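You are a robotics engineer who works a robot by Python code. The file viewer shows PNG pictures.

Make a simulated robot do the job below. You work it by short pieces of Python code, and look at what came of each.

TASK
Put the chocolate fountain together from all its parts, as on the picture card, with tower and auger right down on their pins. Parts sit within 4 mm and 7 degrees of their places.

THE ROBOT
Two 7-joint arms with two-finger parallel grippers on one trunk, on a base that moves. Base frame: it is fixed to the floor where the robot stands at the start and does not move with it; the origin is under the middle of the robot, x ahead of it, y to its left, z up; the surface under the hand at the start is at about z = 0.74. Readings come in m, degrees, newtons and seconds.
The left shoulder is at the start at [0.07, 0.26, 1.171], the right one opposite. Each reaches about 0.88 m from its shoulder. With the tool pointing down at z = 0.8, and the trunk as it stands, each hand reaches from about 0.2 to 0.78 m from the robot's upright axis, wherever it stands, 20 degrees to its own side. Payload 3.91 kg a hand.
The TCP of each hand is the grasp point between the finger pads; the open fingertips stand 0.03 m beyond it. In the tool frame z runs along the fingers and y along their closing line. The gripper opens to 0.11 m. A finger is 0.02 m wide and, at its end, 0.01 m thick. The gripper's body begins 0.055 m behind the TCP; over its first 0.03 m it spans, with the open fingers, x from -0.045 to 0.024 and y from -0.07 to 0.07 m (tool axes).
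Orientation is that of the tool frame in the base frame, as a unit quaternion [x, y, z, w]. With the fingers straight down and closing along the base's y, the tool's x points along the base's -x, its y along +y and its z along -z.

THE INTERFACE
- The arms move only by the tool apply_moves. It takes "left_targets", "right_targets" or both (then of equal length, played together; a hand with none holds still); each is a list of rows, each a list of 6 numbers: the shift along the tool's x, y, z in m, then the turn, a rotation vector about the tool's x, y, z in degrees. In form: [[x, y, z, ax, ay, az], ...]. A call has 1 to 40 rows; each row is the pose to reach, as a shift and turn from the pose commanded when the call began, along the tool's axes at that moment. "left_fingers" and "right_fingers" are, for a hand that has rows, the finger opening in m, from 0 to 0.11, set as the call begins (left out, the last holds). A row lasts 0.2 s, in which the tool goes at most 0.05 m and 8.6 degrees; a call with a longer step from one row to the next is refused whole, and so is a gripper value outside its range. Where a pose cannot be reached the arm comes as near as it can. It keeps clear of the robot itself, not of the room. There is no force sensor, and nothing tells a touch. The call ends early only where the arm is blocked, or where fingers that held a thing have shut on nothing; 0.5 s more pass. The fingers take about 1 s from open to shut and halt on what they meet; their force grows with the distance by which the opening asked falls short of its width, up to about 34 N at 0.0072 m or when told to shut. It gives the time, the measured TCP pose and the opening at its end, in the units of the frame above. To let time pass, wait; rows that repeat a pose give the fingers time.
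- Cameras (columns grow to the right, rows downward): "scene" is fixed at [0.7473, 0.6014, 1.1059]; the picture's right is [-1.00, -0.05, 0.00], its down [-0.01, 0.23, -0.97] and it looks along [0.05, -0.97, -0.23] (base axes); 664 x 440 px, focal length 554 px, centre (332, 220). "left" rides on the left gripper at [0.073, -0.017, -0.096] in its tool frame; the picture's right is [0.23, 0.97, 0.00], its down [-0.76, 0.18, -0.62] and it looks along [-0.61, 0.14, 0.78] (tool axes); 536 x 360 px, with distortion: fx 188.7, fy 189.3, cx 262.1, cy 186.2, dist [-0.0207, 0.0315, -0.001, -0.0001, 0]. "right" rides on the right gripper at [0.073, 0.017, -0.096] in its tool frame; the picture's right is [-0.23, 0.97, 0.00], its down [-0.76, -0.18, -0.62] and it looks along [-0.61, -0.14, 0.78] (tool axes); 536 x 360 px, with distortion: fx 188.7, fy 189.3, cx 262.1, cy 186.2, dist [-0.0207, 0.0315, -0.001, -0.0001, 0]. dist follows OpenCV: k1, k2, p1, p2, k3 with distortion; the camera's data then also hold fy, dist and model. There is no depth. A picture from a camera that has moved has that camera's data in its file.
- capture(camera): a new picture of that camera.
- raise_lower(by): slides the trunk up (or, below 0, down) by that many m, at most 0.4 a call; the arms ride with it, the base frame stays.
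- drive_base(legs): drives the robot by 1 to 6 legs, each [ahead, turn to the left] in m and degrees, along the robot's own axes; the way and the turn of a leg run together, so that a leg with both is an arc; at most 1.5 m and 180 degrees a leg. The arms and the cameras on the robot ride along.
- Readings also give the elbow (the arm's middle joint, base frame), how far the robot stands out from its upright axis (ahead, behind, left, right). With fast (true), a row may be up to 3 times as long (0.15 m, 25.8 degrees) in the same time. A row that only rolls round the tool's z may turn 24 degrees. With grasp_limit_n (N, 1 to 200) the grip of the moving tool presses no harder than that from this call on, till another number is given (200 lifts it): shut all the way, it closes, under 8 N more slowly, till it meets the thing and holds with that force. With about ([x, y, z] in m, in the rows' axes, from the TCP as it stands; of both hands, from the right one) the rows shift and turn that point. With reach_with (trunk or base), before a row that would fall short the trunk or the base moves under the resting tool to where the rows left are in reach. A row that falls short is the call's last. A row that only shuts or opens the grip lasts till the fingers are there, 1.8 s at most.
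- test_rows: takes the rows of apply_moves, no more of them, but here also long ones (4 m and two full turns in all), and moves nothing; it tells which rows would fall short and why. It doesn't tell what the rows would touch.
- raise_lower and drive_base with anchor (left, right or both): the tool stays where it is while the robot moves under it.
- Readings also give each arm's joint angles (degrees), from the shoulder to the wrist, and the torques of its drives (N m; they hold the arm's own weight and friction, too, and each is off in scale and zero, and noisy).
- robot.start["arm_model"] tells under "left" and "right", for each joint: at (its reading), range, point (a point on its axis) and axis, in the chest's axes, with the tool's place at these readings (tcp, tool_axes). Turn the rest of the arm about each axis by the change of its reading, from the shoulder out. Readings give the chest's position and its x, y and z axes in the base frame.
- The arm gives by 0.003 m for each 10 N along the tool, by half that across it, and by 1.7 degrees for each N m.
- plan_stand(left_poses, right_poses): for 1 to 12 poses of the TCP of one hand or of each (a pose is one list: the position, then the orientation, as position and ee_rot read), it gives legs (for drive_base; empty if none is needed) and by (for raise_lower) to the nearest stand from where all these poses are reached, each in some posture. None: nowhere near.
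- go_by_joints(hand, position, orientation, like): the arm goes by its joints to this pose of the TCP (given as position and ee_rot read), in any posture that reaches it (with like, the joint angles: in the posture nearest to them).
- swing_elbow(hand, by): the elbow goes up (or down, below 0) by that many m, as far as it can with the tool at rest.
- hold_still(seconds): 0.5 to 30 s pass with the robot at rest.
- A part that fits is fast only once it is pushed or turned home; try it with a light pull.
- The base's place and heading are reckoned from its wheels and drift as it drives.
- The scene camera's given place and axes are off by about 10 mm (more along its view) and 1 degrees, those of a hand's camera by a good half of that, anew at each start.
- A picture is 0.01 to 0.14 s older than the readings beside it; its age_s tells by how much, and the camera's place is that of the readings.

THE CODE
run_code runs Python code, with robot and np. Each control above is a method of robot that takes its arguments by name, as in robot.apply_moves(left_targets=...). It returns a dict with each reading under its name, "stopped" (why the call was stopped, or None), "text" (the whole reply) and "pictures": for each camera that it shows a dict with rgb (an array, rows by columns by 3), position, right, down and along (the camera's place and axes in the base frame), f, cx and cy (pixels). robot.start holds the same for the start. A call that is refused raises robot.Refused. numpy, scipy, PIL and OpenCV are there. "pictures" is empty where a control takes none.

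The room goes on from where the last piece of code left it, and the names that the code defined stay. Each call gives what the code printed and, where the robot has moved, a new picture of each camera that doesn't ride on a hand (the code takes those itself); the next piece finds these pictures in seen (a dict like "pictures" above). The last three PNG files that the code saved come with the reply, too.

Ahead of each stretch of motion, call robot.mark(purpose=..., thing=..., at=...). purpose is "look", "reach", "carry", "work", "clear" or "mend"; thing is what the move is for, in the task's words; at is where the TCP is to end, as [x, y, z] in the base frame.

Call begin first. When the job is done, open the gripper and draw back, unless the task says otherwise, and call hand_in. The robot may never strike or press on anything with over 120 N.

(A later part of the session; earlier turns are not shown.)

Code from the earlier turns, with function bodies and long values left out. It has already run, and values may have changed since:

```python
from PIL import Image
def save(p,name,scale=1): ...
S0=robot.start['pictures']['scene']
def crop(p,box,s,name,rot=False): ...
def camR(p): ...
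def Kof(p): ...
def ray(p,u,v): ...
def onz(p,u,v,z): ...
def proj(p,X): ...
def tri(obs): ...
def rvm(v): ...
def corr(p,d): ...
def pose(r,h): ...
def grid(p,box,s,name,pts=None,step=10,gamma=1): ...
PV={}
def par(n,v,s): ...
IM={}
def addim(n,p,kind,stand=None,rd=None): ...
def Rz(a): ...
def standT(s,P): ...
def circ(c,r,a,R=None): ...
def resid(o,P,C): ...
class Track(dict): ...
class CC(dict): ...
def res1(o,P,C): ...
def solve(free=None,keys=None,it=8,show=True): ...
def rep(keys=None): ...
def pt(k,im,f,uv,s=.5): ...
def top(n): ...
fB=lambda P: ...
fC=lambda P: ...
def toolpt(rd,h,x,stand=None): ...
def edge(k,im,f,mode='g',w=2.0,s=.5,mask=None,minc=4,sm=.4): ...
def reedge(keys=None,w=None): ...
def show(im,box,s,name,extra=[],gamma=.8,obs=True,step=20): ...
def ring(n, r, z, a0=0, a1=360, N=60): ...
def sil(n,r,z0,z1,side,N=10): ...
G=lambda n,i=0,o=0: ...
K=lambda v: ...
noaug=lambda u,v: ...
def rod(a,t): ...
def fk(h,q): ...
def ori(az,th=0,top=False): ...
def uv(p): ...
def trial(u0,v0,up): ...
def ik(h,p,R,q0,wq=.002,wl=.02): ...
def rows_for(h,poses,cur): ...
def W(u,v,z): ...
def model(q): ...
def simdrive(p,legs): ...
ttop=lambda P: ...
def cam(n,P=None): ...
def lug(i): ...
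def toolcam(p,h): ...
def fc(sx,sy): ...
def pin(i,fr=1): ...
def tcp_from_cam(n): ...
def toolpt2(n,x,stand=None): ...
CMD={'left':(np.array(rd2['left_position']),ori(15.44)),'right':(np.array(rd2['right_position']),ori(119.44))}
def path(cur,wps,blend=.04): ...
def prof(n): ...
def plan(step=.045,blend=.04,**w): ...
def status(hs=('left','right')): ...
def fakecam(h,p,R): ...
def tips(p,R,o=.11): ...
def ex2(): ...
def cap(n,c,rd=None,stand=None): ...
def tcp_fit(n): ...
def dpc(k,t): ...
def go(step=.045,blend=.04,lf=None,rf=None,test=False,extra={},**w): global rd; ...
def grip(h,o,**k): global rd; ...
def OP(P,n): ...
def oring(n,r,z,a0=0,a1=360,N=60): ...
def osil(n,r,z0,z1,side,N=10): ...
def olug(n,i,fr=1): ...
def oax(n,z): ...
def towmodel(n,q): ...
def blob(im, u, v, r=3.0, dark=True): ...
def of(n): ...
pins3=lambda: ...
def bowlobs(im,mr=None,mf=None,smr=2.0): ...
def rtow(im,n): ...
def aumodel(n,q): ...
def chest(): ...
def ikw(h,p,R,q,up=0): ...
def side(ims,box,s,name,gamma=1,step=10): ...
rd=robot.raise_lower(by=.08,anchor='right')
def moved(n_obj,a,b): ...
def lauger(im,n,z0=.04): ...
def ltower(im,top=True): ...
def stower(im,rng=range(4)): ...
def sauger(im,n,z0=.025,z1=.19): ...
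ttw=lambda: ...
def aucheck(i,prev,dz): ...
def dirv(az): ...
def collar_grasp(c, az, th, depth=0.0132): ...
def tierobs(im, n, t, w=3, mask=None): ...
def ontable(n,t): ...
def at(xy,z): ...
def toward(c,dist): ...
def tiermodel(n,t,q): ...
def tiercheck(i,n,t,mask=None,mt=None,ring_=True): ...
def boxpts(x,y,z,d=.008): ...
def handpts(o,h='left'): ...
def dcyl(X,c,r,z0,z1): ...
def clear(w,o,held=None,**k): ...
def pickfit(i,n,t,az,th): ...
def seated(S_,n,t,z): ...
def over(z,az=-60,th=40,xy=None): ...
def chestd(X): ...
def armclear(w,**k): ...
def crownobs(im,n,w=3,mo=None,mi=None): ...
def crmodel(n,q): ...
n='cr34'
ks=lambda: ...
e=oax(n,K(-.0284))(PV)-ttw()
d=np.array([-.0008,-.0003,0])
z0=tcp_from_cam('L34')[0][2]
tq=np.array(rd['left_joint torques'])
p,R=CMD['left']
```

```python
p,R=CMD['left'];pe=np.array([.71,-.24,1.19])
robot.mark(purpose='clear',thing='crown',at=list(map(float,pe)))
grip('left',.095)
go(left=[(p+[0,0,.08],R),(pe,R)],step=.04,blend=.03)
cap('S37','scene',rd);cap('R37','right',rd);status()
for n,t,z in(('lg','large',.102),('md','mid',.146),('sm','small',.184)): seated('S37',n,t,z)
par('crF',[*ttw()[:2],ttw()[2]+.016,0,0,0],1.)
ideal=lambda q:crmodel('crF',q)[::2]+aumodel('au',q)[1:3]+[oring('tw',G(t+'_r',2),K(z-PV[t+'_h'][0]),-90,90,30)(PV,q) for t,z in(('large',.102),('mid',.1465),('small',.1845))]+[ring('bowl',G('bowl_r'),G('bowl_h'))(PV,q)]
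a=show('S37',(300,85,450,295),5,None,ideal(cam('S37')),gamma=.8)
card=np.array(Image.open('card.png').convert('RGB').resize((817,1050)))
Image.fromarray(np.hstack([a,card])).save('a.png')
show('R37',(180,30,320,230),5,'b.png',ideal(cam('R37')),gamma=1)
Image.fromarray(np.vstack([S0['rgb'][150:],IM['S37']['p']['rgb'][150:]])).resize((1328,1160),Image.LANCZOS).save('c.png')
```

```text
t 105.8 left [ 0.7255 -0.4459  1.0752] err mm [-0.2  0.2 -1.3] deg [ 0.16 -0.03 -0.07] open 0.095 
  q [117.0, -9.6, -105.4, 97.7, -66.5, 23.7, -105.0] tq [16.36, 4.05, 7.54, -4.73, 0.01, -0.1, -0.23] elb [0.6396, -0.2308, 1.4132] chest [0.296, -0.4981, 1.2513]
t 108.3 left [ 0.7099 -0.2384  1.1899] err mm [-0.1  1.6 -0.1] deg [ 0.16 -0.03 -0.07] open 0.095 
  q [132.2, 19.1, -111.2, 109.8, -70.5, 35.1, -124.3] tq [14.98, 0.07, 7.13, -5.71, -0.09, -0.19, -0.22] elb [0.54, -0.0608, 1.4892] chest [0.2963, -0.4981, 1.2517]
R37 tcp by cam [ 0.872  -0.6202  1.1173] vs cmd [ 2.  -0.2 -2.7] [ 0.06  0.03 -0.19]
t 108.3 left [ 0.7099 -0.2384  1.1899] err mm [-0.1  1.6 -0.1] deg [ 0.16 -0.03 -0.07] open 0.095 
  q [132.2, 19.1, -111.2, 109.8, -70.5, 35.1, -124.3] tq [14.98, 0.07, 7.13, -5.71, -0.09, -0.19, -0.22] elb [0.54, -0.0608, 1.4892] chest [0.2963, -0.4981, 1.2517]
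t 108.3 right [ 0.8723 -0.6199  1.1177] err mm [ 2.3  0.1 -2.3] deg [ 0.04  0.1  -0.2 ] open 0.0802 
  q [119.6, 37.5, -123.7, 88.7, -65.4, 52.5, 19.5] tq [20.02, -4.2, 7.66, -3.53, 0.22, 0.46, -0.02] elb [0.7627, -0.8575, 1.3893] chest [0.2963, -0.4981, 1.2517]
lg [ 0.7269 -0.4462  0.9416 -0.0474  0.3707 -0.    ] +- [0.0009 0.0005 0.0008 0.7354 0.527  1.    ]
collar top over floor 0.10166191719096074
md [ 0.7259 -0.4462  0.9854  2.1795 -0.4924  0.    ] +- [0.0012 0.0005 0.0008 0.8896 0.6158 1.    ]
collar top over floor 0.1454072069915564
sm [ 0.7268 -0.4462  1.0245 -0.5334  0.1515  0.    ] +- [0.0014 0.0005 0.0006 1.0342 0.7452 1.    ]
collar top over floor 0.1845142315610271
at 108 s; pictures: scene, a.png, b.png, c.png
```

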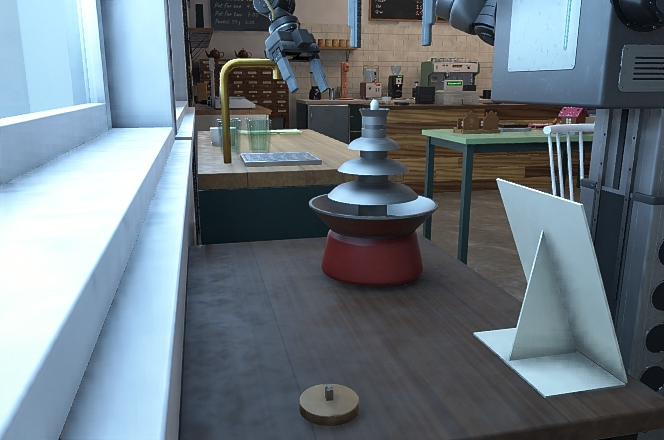

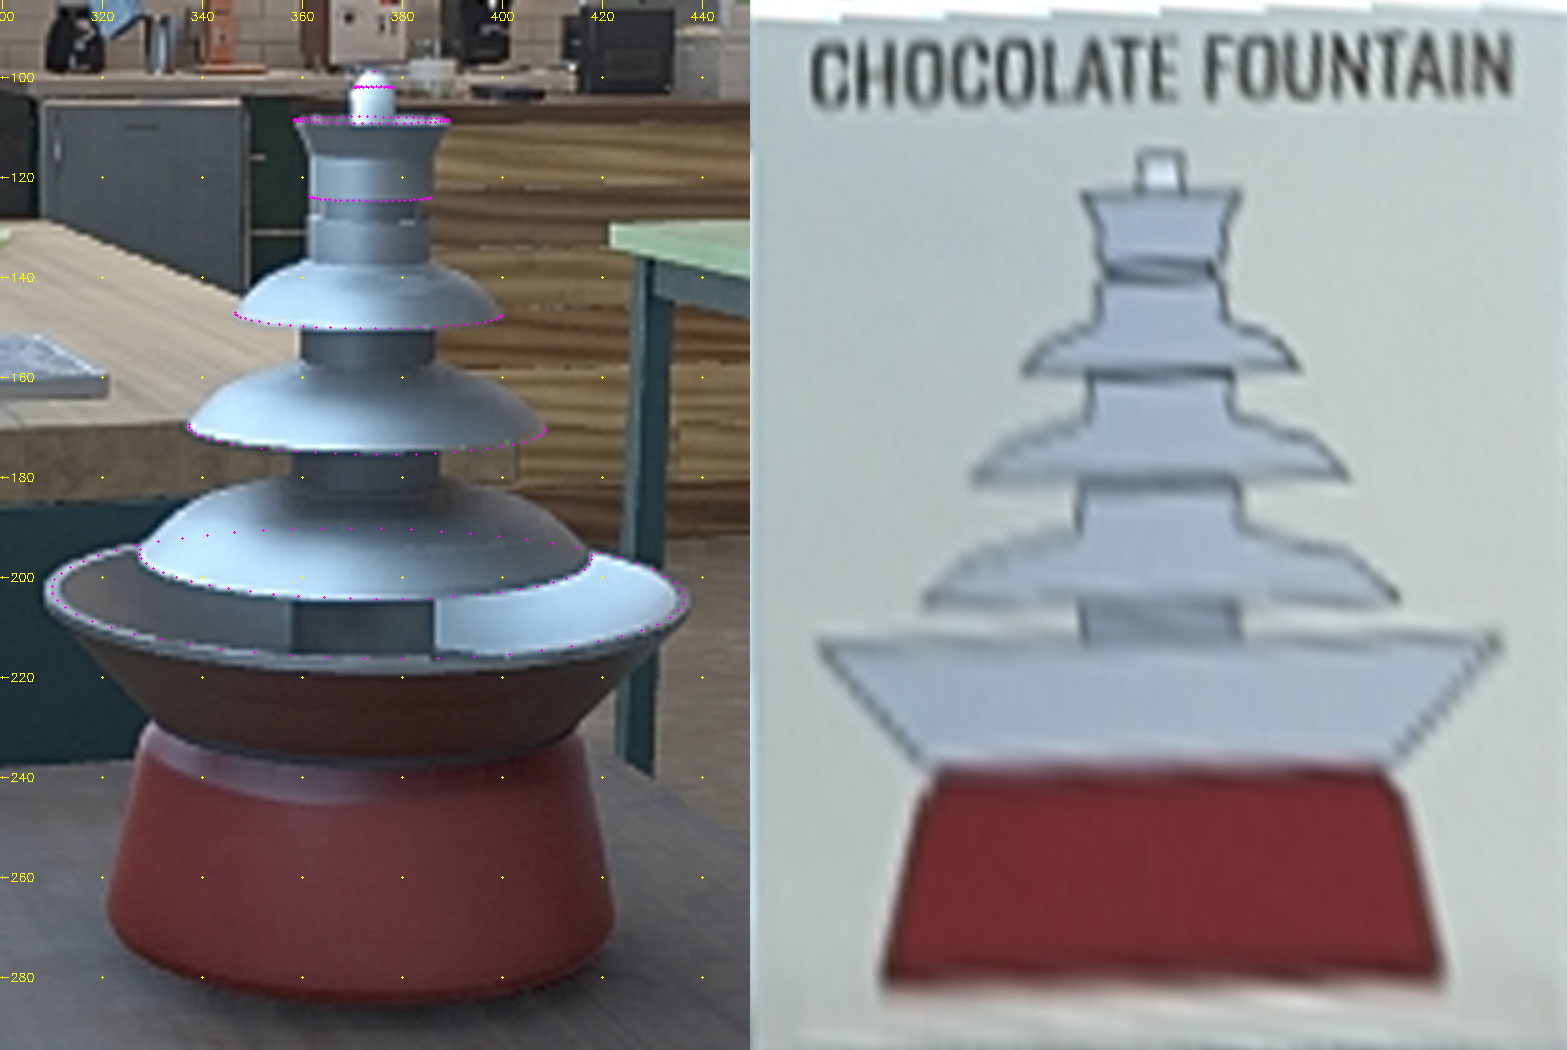

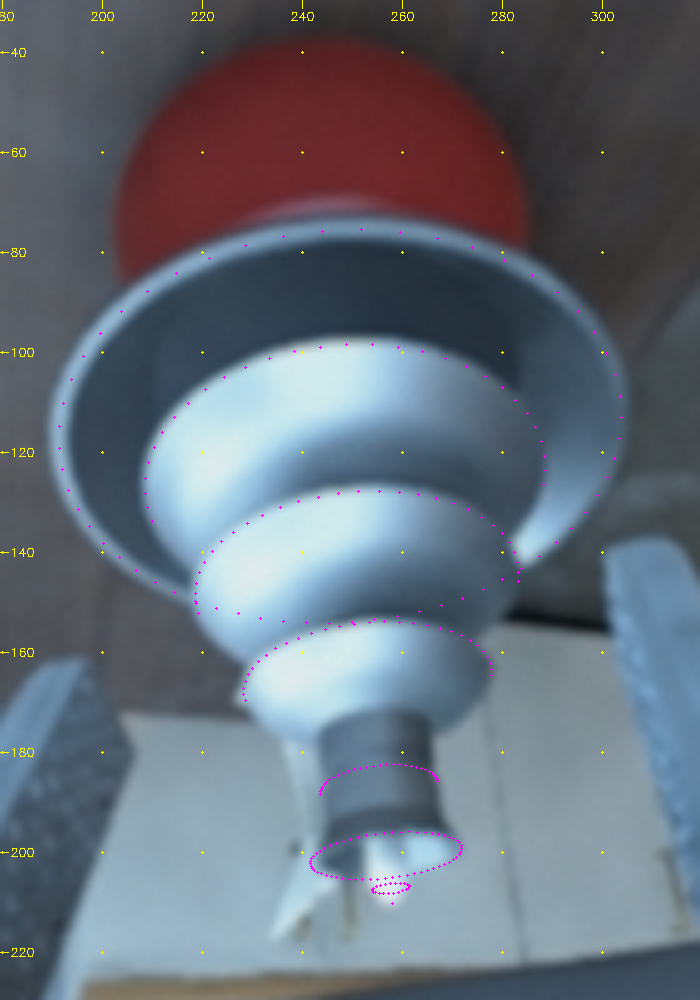

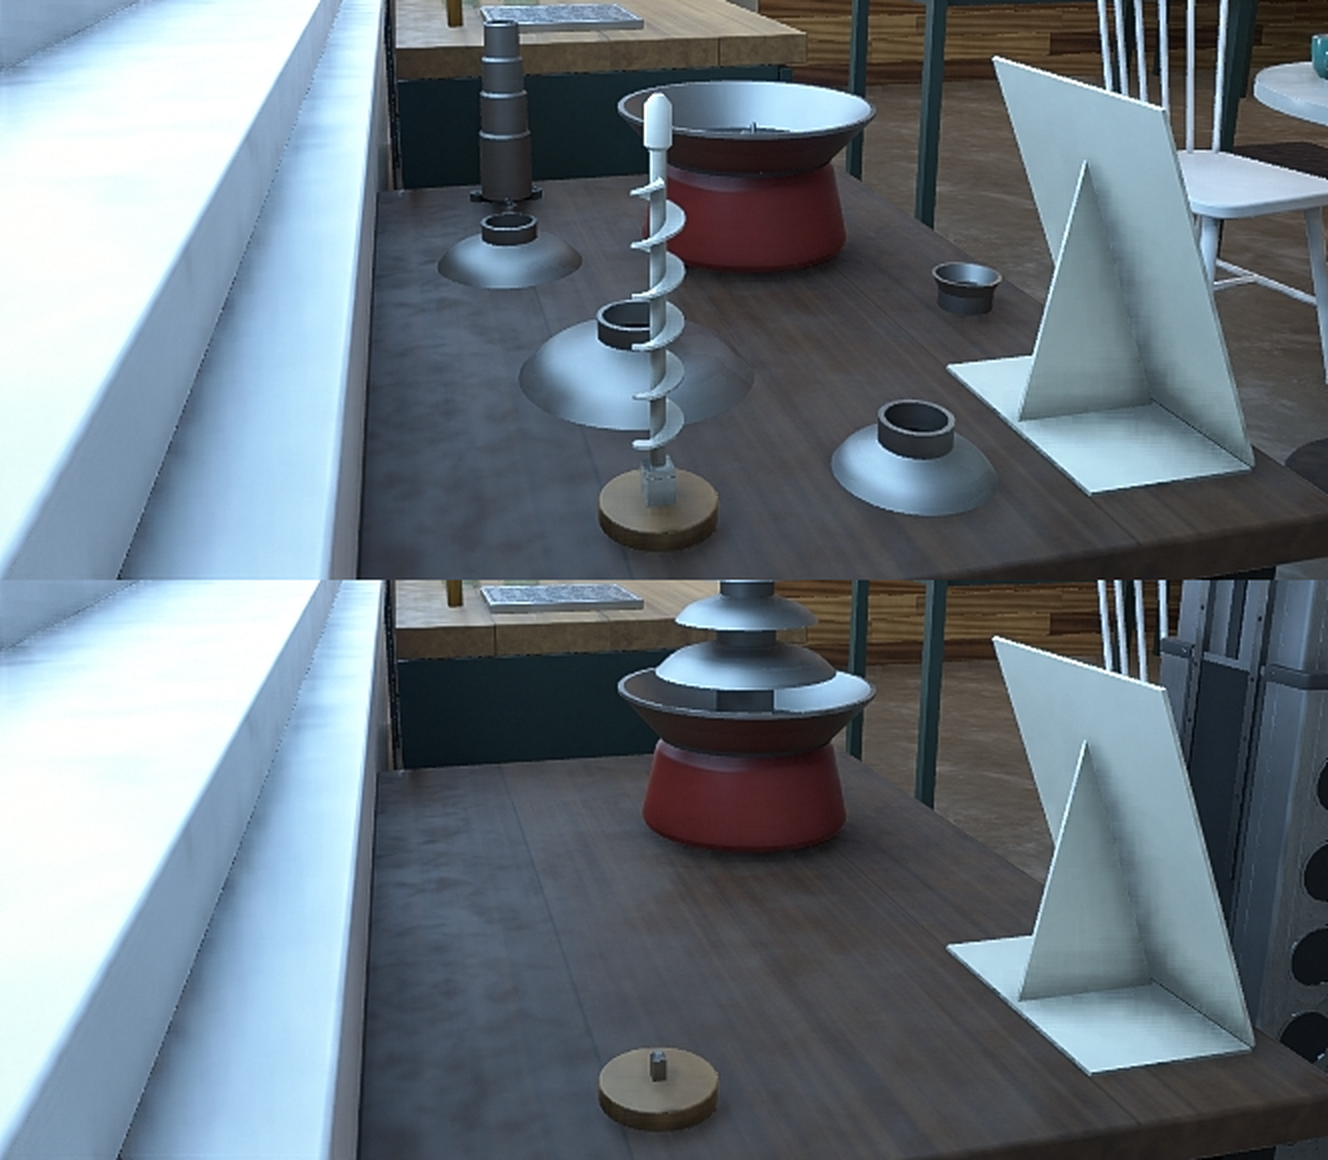

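Request:
hand_in()

```text
Handed in.
```

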